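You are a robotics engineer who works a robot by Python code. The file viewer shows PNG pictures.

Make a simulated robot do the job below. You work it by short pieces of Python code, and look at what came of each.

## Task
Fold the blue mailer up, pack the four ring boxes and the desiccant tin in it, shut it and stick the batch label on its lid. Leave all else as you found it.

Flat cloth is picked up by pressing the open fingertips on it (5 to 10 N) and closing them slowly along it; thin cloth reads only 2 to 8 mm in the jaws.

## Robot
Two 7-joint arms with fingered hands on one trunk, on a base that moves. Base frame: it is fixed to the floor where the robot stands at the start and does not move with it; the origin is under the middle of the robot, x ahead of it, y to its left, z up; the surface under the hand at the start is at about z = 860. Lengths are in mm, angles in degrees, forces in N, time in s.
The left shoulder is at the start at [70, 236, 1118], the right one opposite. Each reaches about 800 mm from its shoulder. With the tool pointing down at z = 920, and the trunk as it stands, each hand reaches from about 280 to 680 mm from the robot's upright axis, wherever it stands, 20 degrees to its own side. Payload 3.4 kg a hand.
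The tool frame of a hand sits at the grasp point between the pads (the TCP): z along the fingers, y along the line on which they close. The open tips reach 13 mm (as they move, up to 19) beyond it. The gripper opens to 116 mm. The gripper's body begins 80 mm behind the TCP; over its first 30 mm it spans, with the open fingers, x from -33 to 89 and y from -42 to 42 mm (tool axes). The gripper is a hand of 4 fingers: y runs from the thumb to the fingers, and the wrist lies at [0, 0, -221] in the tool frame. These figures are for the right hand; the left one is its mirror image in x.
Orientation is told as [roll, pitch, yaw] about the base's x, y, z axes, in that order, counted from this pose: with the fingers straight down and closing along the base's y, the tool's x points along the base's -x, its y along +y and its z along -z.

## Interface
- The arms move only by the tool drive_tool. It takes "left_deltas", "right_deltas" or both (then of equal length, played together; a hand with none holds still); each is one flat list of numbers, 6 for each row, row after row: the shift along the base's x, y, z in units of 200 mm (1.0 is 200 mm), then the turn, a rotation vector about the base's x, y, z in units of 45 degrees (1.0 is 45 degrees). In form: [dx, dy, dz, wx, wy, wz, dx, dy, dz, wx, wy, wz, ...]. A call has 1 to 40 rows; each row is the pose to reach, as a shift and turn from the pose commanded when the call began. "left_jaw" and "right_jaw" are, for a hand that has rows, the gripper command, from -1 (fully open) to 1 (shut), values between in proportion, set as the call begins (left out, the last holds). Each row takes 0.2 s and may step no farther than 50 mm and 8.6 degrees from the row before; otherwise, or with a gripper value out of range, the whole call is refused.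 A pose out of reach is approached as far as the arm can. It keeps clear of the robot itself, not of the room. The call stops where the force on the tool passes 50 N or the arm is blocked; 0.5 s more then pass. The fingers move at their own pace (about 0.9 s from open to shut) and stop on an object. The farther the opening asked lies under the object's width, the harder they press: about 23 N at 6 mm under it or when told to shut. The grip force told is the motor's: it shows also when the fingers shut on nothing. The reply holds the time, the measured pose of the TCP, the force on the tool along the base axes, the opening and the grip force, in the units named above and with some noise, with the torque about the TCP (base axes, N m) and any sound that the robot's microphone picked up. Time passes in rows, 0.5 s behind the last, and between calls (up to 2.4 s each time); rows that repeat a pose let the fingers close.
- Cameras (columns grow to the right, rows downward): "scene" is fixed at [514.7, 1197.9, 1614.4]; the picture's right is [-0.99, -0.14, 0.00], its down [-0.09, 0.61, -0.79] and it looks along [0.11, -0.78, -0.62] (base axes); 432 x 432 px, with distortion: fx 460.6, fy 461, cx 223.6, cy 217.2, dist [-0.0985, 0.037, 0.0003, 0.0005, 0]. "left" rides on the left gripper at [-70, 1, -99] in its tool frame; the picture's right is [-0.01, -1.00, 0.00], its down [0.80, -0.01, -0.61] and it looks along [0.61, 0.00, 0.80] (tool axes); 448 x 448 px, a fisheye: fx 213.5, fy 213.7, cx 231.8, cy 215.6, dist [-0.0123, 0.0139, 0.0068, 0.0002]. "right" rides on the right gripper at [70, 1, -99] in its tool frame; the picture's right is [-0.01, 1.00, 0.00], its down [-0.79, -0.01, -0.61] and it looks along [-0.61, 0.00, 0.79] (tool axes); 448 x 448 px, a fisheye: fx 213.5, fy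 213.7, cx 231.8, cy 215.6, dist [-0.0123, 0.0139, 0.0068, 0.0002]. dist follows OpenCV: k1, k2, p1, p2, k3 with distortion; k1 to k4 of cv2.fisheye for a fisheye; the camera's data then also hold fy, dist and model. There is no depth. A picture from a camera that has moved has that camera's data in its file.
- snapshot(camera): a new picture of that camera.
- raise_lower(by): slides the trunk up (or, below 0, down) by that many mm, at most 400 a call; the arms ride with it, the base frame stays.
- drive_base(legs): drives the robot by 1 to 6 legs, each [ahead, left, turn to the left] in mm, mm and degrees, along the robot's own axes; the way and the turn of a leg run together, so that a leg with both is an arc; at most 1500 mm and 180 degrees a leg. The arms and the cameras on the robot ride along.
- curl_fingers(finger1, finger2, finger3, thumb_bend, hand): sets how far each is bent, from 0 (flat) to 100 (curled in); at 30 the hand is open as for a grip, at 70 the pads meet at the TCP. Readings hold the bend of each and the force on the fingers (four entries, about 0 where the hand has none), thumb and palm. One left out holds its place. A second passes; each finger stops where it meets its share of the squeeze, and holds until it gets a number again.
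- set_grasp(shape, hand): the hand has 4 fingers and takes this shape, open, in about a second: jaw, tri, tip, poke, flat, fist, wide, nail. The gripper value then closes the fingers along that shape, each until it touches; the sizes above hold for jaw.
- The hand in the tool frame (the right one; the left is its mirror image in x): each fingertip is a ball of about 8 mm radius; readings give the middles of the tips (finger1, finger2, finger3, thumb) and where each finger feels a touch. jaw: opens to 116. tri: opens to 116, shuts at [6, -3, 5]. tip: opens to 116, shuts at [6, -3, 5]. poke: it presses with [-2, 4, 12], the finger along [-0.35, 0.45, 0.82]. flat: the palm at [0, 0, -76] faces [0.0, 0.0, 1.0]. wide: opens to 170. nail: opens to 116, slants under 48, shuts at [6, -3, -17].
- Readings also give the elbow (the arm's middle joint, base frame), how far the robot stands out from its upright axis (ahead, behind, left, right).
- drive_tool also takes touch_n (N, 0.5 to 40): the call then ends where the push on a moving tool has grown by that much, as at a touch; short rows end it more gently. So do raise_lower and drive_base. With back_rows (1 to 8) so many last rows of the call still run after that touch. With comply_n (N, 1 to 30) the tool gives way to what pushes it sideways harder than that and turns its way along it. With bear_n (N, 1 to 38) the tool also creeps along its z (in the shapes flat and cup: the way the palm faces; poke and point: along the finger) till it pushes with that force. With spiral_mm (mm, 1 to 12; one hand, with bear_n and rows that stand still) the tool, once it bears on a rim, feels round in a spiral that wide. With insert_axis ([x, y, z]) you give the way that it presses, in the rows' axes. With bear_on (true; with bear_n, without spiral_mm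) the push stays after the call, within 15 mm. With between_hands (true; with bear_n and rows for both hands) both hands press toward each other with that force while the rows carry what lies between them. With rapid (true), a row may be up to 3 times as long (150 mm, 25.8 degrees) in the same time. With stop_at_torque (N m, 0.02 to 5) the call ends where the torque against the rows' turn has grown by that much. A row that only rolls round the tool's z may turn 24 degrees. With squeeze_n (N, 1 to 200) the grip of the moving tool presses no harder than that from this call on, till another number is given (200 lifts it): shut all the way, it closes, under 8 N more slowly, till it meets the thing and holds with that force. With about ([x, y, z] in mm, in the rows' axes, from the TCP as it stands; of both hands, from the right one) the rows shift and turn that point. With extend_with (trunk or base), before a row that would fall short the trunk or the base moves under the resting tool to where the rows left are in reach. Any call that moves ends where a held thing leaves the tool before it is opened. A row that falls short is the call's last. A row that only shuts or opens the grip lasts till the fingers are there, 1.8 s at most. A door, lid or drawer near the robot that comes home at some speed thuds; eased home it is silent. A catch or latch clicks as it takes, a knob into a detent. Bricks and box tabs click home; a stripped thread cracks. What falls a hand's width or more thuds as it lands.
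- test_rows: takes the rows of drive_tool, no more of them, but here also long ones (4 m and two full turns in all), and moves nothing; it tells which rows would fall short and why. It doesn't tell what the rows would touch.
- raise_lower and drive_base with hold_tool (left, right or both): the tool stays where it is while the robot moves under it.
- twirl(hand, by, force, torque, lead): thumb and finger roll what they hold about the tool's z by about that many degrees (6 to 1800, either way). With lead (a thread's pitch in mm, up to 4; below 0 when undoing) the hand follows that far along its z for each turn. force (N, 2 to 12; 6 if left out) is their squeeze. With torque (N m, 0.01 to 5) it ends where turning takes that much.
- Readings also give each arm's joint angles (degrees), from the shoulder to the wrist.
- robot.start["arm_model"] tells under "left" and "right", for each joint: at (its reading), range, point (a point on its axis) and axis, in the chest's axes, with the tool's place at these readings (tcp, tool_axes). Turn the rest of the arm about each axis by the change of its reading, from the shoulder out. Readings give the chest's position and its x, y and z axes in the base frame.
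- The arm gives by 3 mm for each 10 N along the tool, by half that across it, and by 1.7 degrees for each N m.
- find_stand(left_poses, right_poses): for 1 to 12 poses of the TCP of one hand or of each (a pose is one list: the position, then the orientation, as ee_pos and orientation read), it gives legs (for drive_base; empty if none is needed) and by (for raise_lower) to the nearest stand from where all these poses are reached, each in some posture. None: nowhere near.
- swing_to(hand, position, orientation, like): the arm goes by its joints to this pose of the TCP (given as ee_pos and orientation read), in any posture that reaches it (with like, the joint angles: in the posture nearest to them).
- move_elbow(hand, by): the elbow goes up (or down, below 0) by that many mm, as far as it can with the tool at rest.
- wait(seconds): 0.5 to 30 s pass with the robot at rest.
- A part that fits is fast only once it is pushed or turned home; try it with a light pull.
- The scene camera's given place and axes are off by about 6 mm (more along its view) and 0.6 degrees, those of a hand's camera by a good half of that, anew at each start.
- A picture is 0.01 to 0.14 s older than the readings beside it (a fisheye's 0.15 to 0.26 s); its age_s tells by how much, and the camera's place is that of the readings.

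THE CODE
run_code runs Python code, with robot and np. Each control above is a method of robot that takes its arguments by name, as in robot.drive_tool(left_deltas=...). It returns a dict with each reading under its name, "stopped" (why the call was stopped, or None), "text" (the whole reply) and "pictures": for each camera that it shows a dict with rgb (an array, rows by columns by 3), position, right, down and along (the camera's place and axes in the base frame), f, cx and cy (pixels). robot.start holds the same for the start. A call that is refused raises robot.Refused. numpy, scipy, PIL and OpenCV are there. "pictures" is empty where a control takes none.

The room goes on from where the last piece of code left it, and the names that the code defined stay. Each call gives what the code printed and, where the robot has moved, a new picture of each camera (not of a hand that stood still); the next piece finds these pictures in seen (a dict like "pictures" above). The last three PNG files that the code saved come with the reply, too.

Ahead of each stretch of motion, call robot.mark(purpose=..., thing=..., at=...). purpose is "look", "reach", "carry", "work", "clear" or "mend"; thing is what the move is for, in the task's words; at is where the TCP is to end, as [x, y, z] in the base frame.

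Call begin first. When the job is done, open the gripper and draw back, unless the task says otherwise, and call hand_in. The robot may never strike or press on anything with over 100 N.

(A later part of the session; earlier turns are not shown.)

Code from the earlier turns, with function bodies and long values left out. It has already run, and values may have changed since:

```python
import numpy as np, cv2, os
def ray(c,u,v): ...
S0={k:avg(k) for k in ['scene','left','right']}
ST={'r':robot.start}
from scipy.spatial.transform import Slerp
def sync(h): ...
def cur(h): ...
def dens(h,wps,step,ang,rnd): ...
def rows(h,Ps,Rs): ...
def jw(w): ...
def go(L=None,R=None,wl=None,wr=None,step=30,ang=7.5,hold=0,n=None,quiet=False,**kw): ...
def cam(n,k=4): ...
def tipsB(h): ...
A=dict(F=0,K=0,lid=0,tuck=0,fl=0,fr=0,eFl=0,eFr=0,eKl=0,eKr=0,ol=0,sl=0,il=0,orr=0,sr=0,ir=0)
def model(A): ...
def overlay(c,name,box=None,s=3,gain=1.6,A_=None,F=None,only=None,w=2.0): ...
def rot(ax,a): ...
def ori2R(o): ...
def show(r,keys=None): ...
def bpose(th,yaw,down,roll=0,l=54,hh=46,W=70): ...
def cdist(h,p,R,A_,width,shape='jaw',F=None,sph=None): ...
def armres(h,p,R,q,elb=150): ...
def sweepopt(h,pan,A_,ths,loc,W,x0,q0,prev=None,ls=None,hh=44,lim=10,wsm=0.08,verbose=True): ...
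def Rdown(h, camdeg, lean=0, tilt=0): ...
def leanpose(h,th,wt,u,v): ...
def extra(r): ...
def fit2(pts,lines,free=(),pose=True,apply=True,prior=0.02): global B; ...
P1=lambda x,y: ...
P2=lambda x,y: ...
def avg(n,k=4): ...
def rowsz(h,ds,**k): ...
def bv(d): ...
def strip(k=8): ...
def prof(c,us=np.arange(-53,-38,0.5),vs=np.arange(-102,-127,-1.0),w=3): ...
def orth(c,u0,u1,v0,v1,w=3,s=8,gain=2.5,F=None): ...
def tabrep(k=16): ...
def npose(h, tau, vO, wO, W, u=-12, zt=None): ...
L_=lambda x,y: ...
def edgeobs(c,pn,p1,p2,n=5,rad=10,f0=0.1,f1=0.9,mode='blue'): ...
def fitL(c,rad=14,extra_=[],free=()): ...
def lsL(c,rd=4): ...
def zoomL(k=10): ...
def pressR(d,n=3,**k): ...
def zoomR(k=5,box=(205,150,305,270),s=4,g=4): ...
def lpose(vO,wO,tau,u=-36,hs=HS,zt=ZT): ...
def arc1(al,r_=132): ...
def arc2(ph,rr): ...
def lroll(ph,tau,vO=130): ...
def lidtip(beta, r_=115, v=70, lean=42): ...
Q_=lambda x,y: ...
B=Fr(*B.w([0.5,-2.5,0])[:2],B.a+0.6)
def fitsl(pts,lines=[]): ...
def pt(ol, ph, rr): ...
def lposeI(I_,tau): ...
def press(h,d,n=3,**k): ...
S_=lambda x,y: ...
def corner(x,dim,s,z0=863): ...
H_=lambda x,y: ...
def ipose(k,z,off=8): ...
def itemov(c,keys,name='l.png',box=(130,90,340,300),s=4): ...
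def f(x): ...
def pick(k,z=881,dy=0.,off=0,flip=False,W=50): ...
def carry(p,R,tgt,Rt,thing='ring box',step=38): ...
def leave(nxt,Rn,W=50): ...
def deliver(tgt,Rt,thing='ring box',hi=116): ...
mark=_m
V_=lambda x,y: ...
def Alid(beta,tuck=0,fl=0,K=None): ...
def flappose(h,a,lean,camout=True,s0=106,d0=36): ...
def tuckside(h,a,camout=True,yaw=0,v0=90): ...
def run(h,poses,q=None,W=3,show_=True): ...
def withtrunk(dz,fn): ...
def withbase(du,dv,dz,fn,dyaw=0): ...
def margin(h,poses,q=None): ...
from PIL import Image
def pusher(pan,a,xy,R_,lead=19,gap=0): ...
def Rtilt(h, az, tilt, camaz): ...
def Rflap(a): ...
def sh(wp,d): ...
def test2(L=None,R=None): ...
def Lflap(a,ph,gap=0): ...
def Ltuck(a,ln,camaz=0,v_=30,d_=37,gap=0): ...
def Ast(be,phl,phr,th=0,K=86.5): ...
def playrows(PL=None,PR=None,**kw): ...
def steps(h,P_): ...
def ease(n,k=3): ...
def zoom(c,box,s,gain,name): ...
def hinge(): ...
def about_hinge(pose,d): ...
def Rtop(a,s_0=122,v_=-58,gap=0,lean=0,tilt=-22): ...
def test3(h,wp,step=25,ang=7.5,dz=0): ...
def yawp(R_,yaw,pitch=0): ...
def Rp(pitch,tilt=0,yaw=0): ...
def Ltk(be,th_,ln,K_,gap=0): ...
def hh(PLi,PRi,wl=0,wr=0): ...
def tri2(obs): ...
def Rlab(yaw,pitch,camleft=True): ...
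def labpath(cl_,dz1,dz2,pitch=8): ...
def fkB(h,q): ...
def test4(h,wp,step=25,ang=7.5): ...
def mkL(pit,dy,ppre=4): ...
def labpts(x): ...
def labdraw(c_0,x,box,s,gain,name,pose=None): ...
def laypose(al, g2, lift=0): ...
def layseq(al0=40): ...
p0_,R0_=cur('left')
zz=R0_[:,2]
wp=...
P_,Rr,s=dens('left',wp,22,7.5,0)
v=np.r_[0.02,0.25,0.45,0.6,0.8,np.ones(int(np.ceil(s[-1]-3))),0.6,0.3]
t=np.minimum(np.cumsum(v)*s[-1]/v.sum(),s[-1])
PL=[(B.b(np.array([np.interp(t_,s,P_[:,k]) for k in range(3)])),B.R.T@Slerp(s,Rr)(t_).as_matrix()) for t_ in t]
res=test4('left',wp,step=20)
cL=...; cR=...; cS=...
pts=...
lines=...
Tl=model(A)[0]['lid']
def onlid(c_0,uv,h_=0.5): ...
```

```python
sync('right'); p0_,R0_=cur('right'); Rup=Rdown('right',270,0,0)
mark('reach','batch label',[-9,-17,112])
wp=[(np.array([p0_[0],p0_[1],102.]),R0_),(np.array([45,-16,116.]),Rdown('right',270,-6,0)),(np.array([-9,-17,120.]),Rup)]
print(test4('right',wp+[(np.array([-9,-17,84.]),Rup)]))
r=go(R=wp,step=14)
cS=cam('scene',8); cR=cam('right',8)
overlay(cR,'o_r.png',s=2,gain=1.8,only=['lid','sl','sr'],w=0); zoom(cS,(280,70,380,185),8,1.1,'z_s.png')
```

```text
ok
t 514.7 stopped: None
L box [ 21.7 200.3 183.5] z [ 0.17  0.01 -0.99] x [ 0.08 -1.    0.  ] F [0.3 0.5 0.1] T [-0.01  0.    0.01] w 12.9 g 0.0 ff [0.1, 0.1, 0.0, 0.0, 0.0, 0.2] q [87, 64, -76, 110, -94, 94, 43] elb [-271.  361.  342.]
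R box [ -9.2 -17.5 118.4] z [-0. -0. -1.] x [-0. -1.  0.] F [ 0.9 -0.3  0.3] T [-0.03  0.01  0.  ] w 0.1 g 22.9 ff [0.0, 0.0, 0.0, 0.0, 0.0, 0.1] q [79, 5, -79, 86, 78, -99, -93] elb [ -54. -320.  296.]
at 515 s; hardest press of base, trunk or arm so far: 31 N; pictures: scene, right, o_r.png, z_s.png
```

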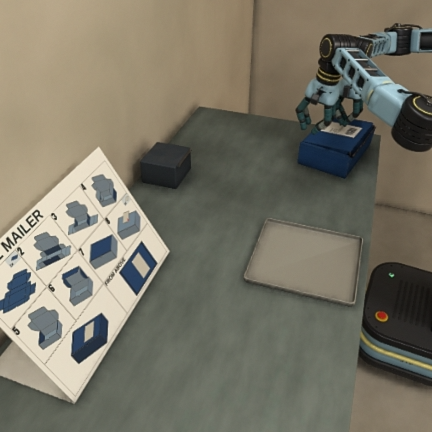

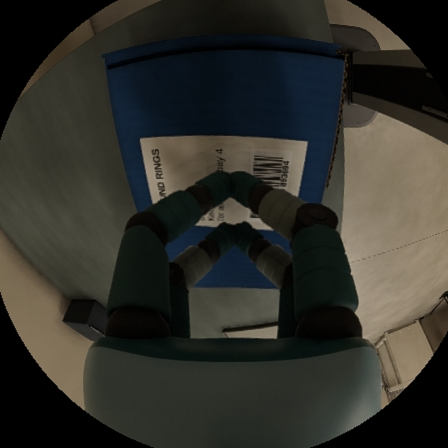

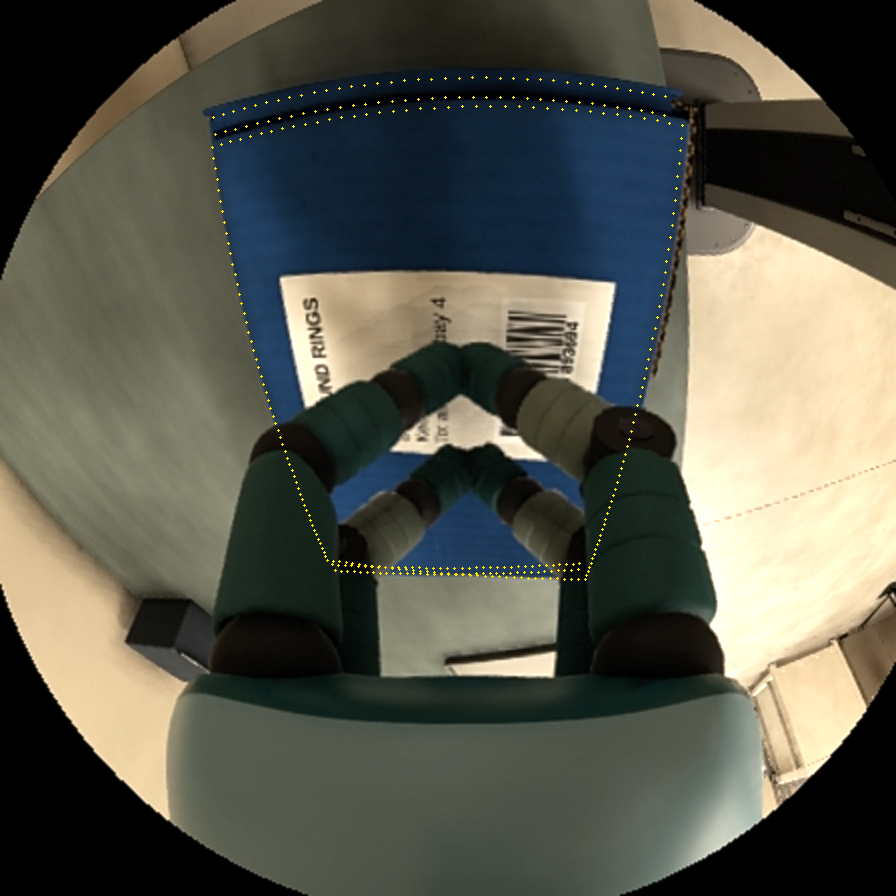

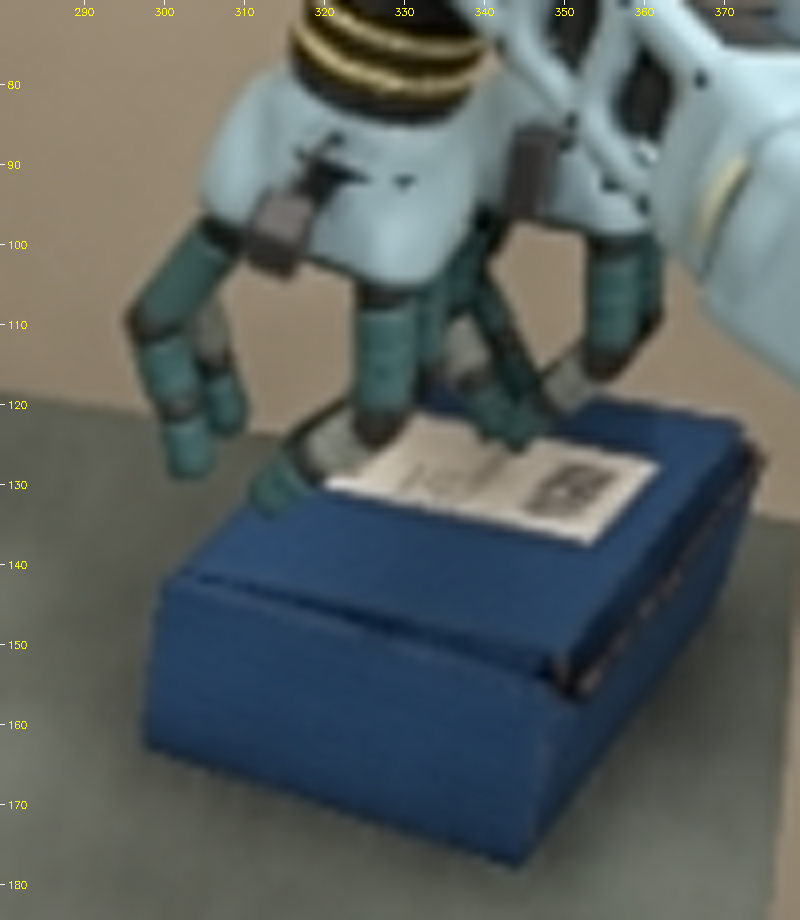

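```python
mark('work','batch label and lid',[-10,-17,88])
p0_,R0_=cur('right')
PR=[(np.array([-9.3-0.1*i,-17,w_]),Rup) for i,w_ in enumerate((117,111,105,100,96,93,90.5))]
r=playrows(None,PR,right_jaw=jw(40)); print(tipsB('right'))
if not r['stopped']:
    r=rowsz('right',[np.array([0,0,-d_]) for d_ in (1,2,2,2,2,2)],bear_n=15); show(r); sync('right'); print(tipsB('right')); extra(r)
cS=cam('scene',8); cR=cam('right',8)
zoom(cS,(280,70,380,185),8,1.1,'z_s.png')
```

```text
t 516.5 stopped: None
L box [ 21.7 200.6 183.3] z [ 0.17  0.01 -0.99] x [ 0.08 -1.    0.  ] F [ 0.3 -0.1  0.3] T [ 0.01 -0.    0.01] w 12.9 g 0.0 ff [0.1, 0.0, 0.0, 0.0, 0.0, 0.0] q [87, 64, -76, 110, -94, 94, 43] elb [-271.  361.  342.]
R box [ -9.8 -16.1  90.1] z [-0. -0. -1.] x [-0. -1.  0.] F [0.4 1.2 1.5] T [ 0.04  0.04 -0.01] w 40.4 g 0.1 ff [1.5, 1.1, 0.0, 0.0, 0.0, 0.0] q [76, 5, -81, 86, 76, -97, -93] elb [ -59. -321.  284.]
  >> right_touch: [[18.5, 29.8, 13.9], [-18.3, 29.6, 13.1], -, -]
[[-37.1 -35.1  85. ]
 [-37.3   2.7  86. ]
 [ 16.9   3.1  85.2]
 [ 17.9 -35.3  85.8]]
t 518.1 stopped: None
L box [ 17.7 200.9 184.7] z [ 0.17  0.01 -0.98] x [ 0.08 -1.    0.  ] F [-0.8 -0.7  0.1] T [-0.03 -0.    0.02] w 12.9 g 0.0 ff [0.0, 0.1, 0.1, 0.0, 0.1, 0.0] q [87, 64, -76, 110, -94, 94, 43] elb [-271.  361.  342.]
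R box [ -9.7 -17.8  87.3] z [ 0.01 -0.   -1.  ] x [-0.01 -1.    0.  ] F [ 0.  -1.3 15. ] T [-0.05 -0.46 -0.03] w 40.4 g 0.1 ff [0.0, 0.0, 6.1, 0.0, 9.2, 0.0] q [76, 5, -82, 86, 75, -96, -93] elb [ -57. -318.  284.]
  >> right_touch: [-, -, [-19.1, -29.5, 13.1], [17.1, -30.1, 13.3]]
[[-36.9 -36.7  81.8]
 [-36.8   1.7  82.5]
 [ 18.4   0.3  83.8]
 [ 18.1 -37.1  83.5]]
[] ['stopped', 'text', 'clock', "right joints allow a turn about the tool's z of", 'hardest press of base, trunk or arm so far', 'pictures']
at 518 s; hardest press of base, trunk or arm so far: 31 N; pictures: scene, right, z_s.png
```

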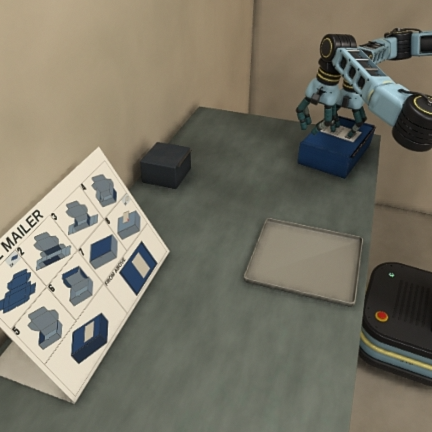

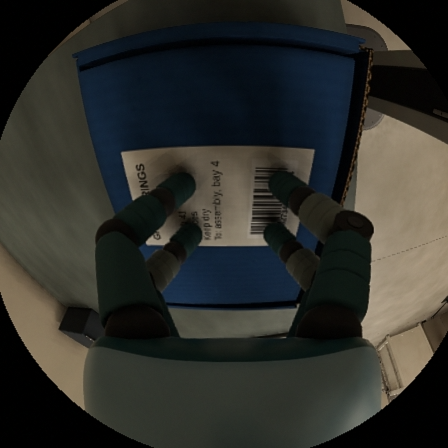

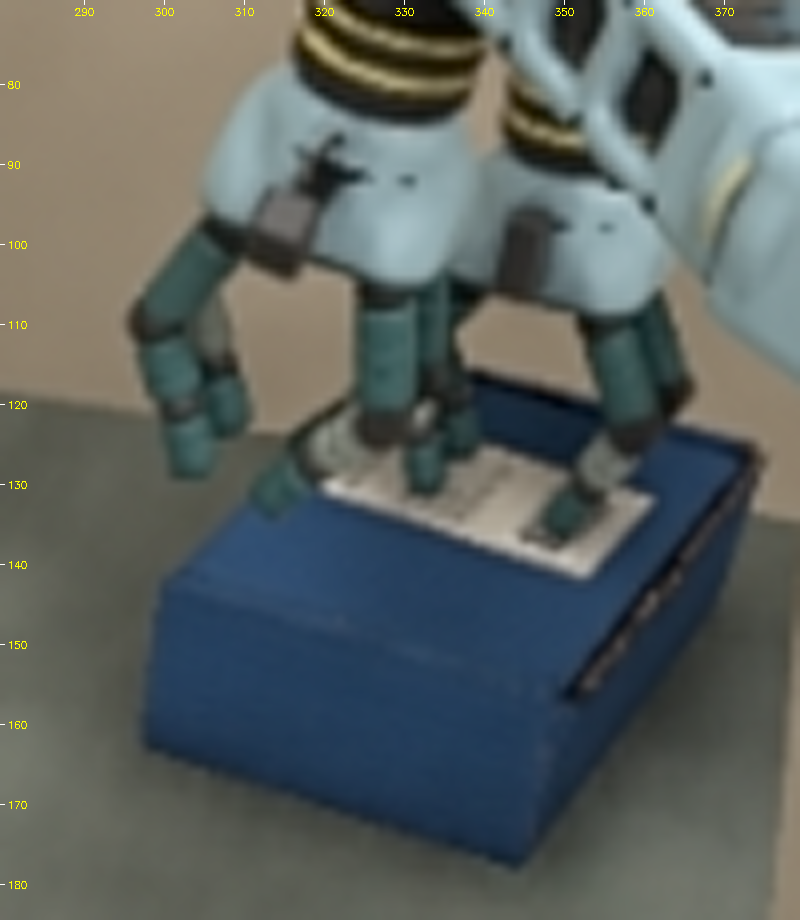

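```python
p0_,R0_=cur('right')
PR=[(p0_+[-0.2*a_,0,0],rot([0,-1,0],a_)@R0_) for a_ in (2,4,6,6,6,6,6)]
r=robot.drive_tool(right_deltas=rows('right',np.array([B.w(p_) for p_,_ in PR]),np.array([B.R@R_ for _,R_ in PR])),bear_n=15); show(r); sync('right'); print(tipsB('right')); extra(r)
```

```text
t 520.2 stopped: None
L box [ 17.8 200.9 184.9] z [ 0.17  0.01 -0.98] x [ 0.08 -1.    0.  ] F [ 0.2  0.4 -0.4] T [-0.03  0.03  0.04] w 12.9 g 0.0 ff [0.1, 0.1, 0.0, 0.1, 0.0, 0.0] q [87, 64, -76, 110, -94, 94, 43] elb [-271.  361.  342.]
R box [-12.1 -16.5  88.4] z [ 0.09 -0.   -1.  ] x [-0. -1.  0.] F [-0.5 -2.  17.1] T [-0.05  0.48  0.03] w 39.9 g 0.0 ff [8.6, 8.3, 0.1, 0.1, 0.0, 0.0] q [77, 6, -83, 90, 72, -96, -90] elb [ -56. -321.  288.]
  >> right_touch: [[19.4, 30.5, 14.3], [-18.8, 30.0, 14.2], -, -]
[[-38.  -35.7  80.6]
 [-38.3   2.3  80.9]
 [ 16.1   1.7  87. ]
 [ 15.9 -34.7  86.3]]
[] ['stopped', 'text', 'clock', "right joints allow a turn about the tool's z of", 'hardest press of base, trunk or arm so far', 'pictures']
at 520 s; hardest press of base, trunk or arm so far: 31 N; pictures: scene, right
```

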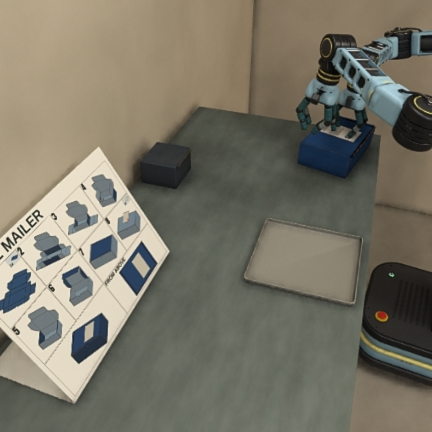

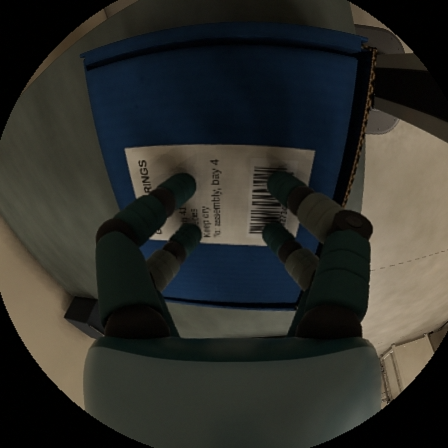

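```python
p0_,R0_=cur('right'); pe_=np.array([-20,-150,230.])
mark('clear','mailer',pe_)
r=go(R=[(np.r_[p0_[:2],118],R0_)],step=14,quiet=True)
wp=[(np.array([-14,-45,170.]),R0_),(pe_,Rdown('right',270,6,0))]
pl0,Rl0=cur('left'); wl_=[(np.array([0,250,230.]),Rl0)]
print(test4('right',wp),test4('left',wl_))
r=go(L=wl_,R=wp,wl=116,wr=116,step=28)
cS=cam('scene',8); cR=cam('right',8); cL=cam('left',8)
zoom(cS,(280,95,385,190),9,1.1,'z_s.png')
Image.fromarray(orth(cR,-100,100,-135,135,w=75,s=4,gain=1.8)).save('or.png')
Image.fromarray(orth(cL,-100,100,-135,135,w=75,s=4,gain=1.6)).save('ol.png')
```

```text
ok ok
t 524.1 stopped: None
L box [  0.2 249.2 228.8] z [ 0.17  0.01 -0.99] x [ 0.08 -1.    0.  ] F [-0.1  0.4 -1.2] T [ 0.   -0.01  0.  ] w 115.7 g 0.0 ff [0.1, 0.0, 0.0, 0.0, 0.0, 0.0] q [91, 70, -72, 108, -90, 99, 35] elb [-302.  372.  355.]
R box [ -19.7 -150.7  230.4] z [ 0.1 -0.  -1. ] x [ 0.01 -1.    0.  ] F [-0.5 -0.2  0.1] T [0.   0.02 0.  ] w 115.2 g 0.1 ff [0.0, 0.0, 0.0, 0.1, 0.0, 0.0] q [98, 33, -79, 114, 97, -101, -90] elb [ -67. -451.  389.]
at 524 s; hardest press of base, trunk or arm so far: 31 N; pictures: scene, right, left, z_s.png, or.png, ol.png
```

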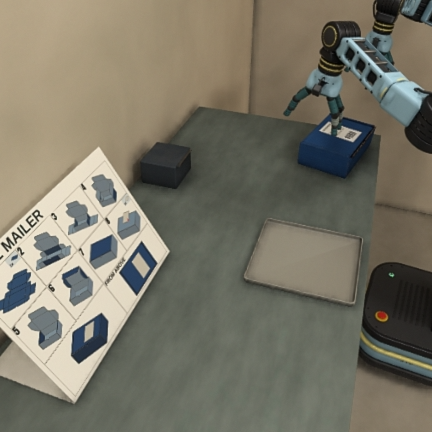

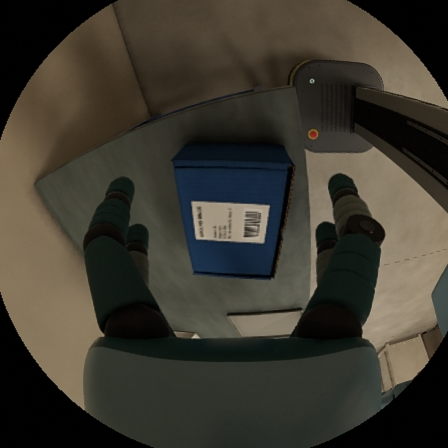

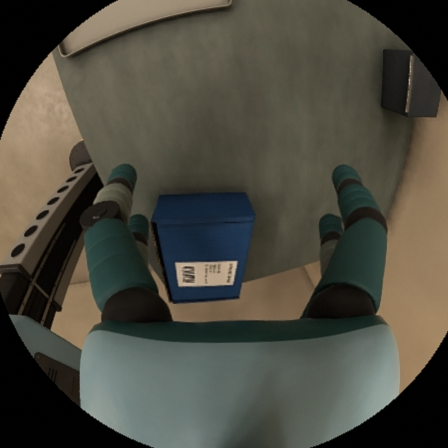

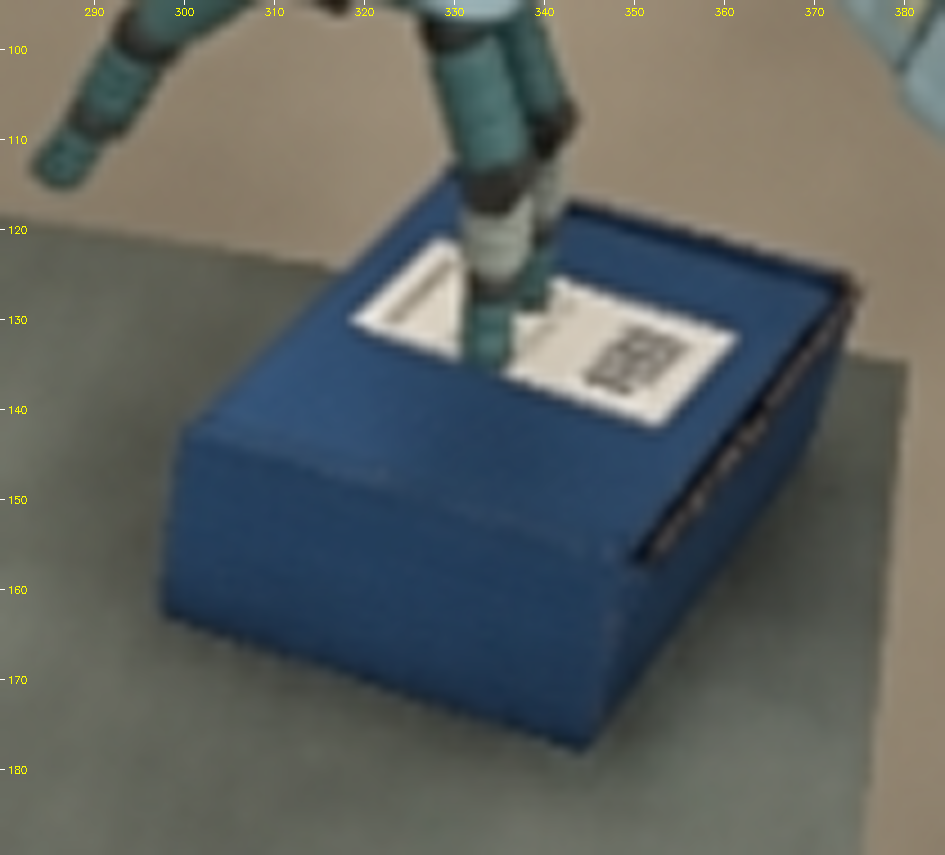

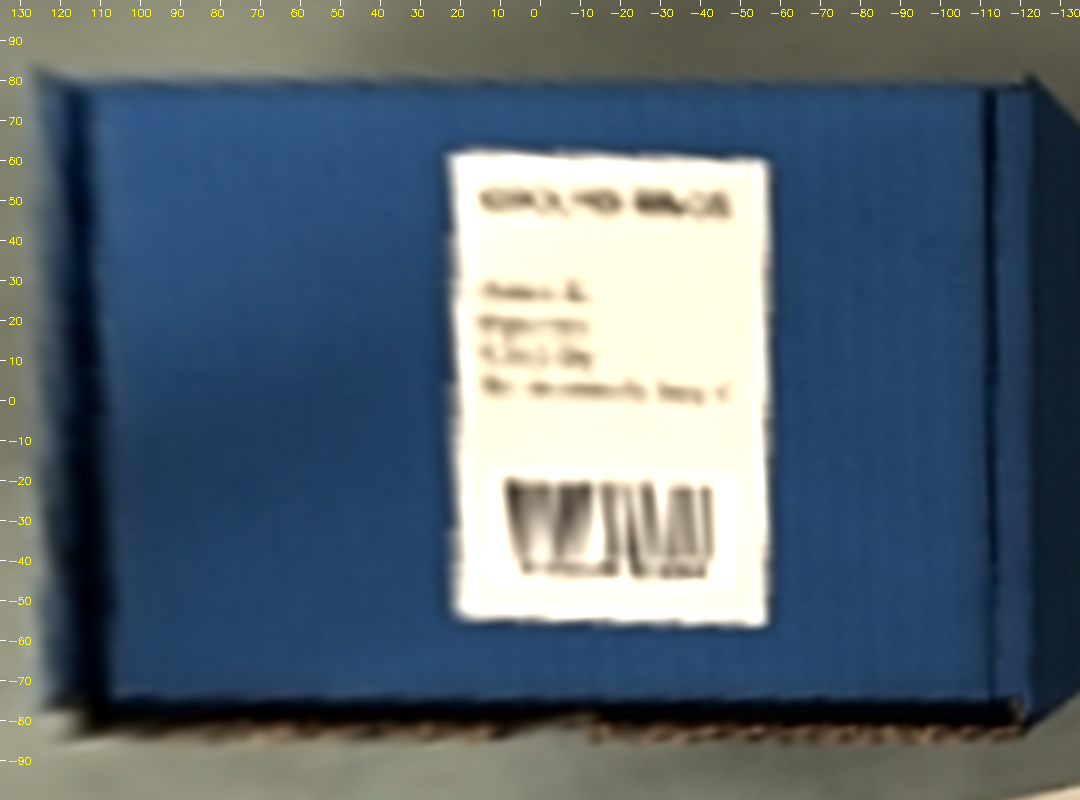

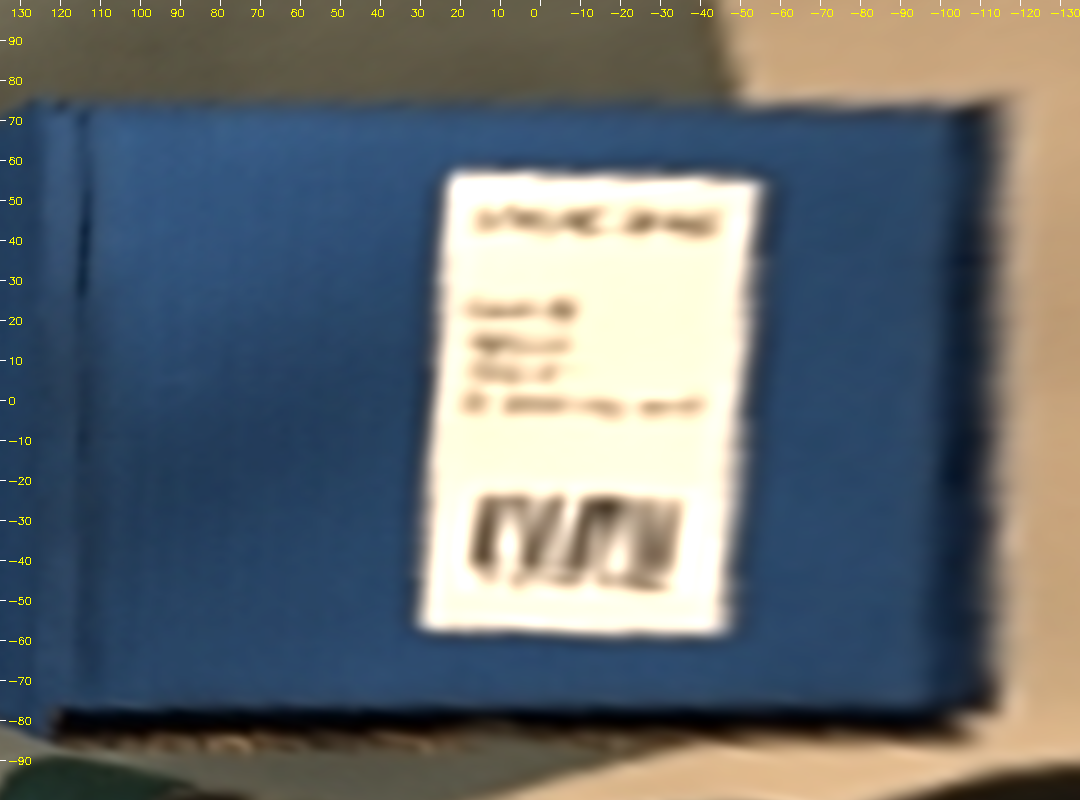

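```python
c1=cam('right',8)
r=robot.wait(seconds=8); ST['r']=r; print([l for l in r['text'].split('\n') if 'heard' in l or 'hardest' in l])
c2=cam('right',8); cS=cam('scene',8); cL=cam('left',8)
d_=np.abs(c1['rgb'].astype(float)-c2['rgb'].astype(float))[140:290,165:305].mean(2); print('change on box',d_.mean().round(2),d_.max().round(1))
s0=S0['scene']['rgb'] if 'scene' in S0 else S0['rgb']
im=np.hstack([s0,cS['rgb']]).astype(np.uint8); Image.fromarray(im).resize((1728,864),Image.BICUBIC).save('cmp.png')
zoom(c2,(110,70,320,300),4,2.0,'z_r.png')
for nm,a_,b_ in (('near-r',(264.3,243.5),None),):
    pass
zoom(cL,(140,180,270,320),6,1.6,'z_l.png')
```

```text
['hardest press of base, trunk or arm so far: 31 N']
change on box 2.62 22.3
at 532 s; hardest press of base, trunk or arm so far: 31 N; pictures: scene, cmp.png, z_r.png, z_l.png
```

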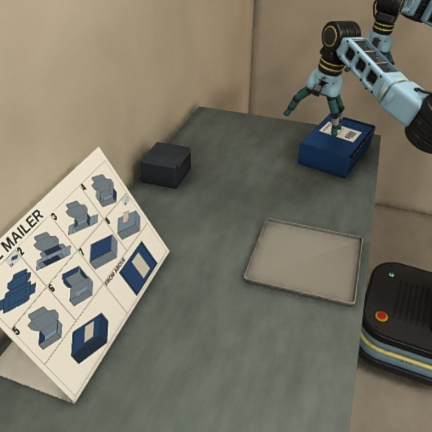

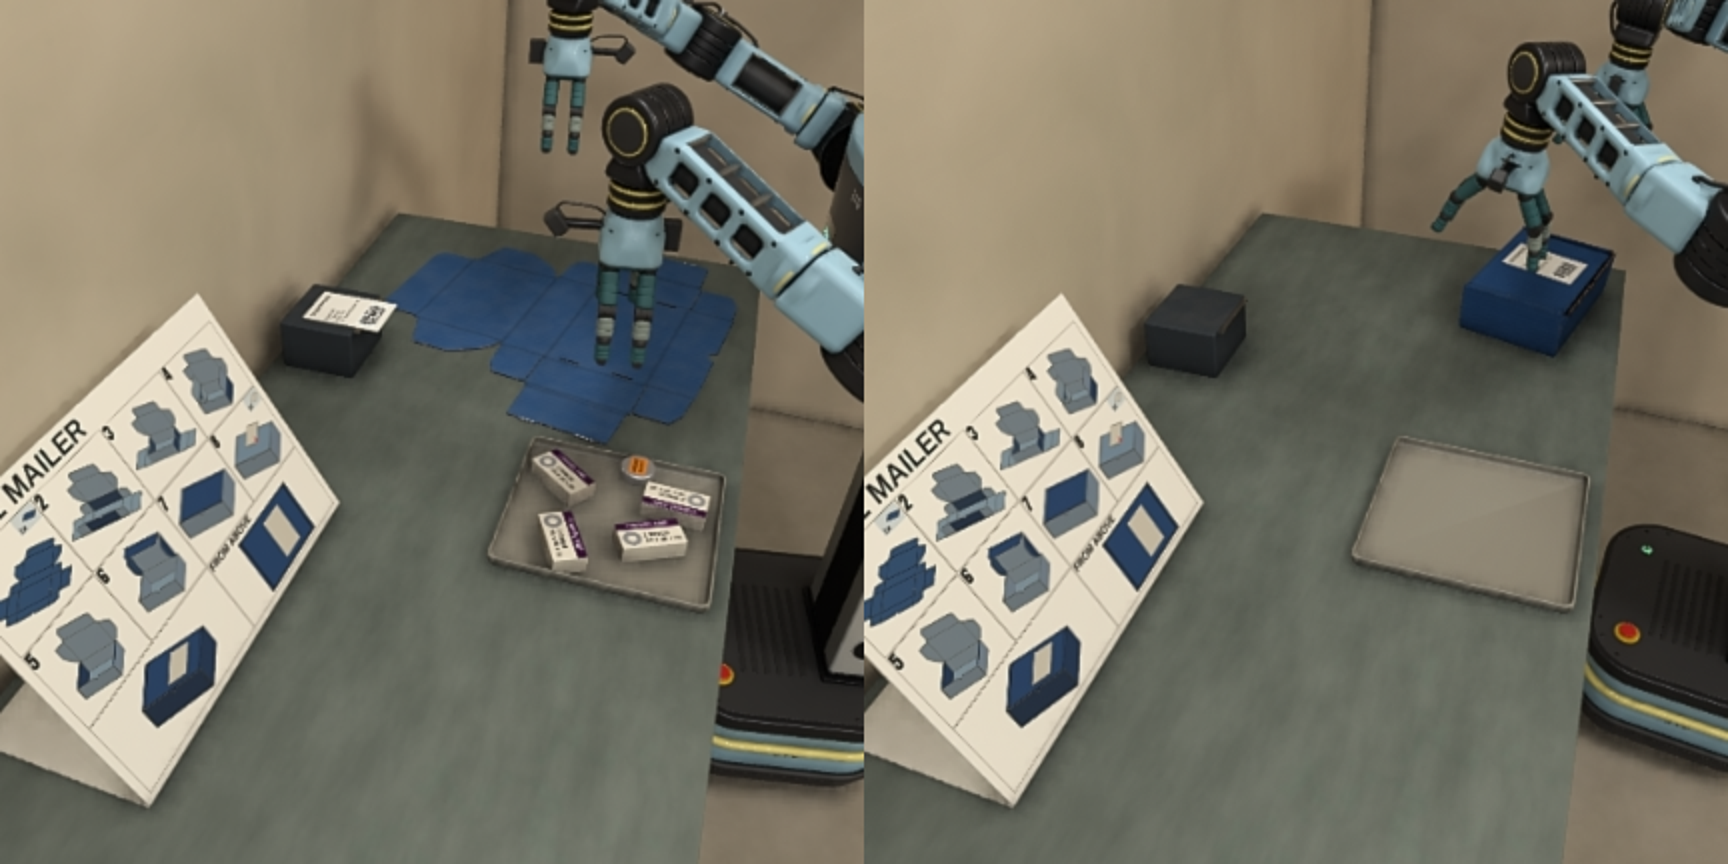

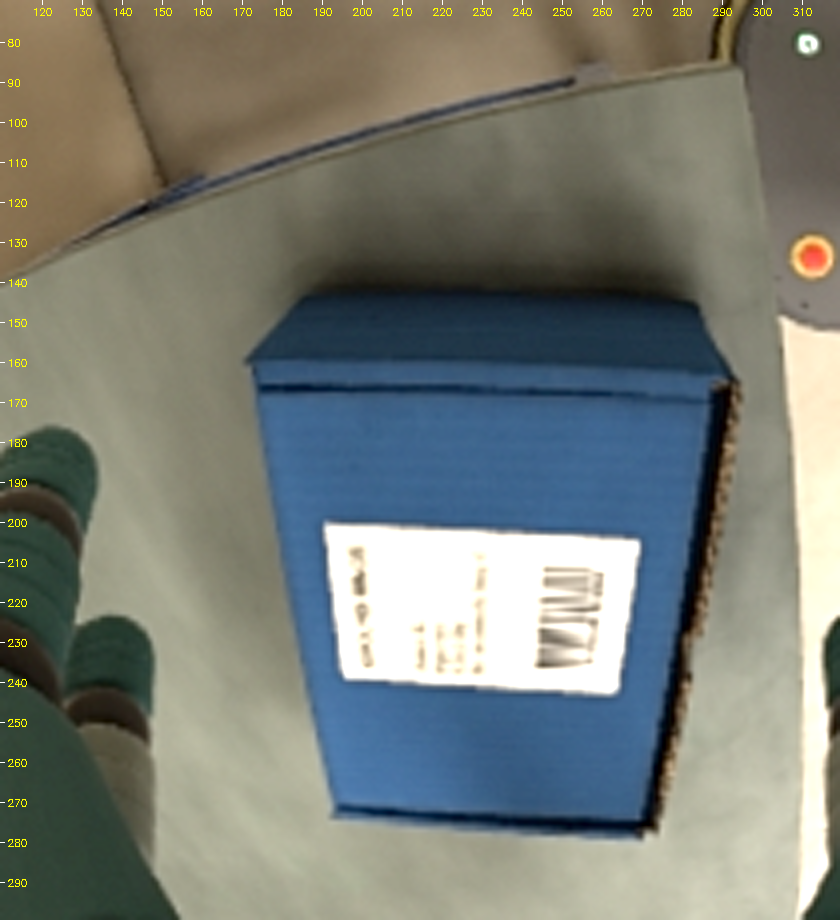

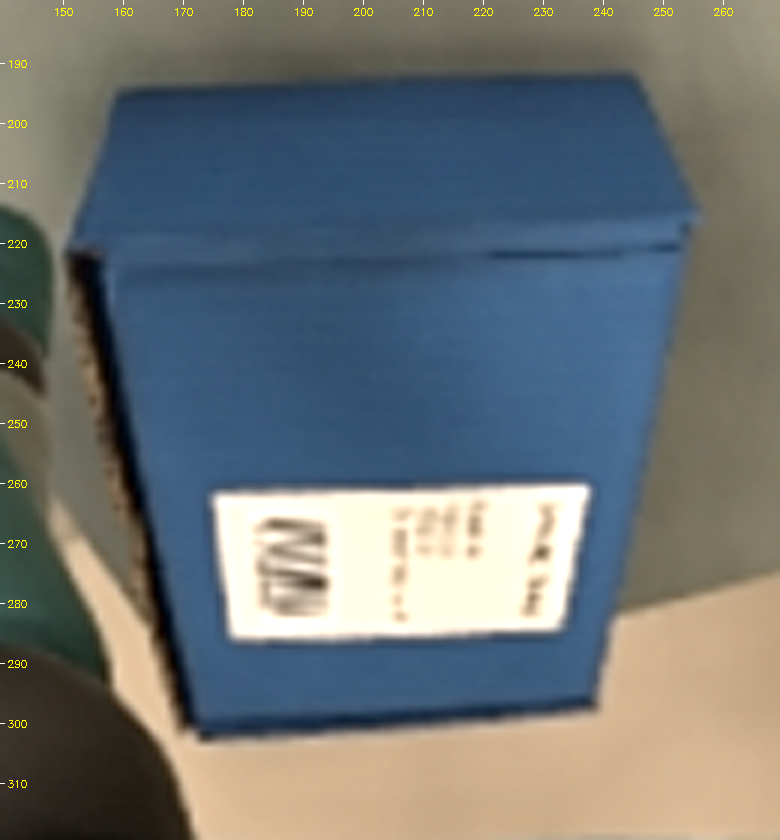

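Request:
hand_in()

```text
Handed in.
```

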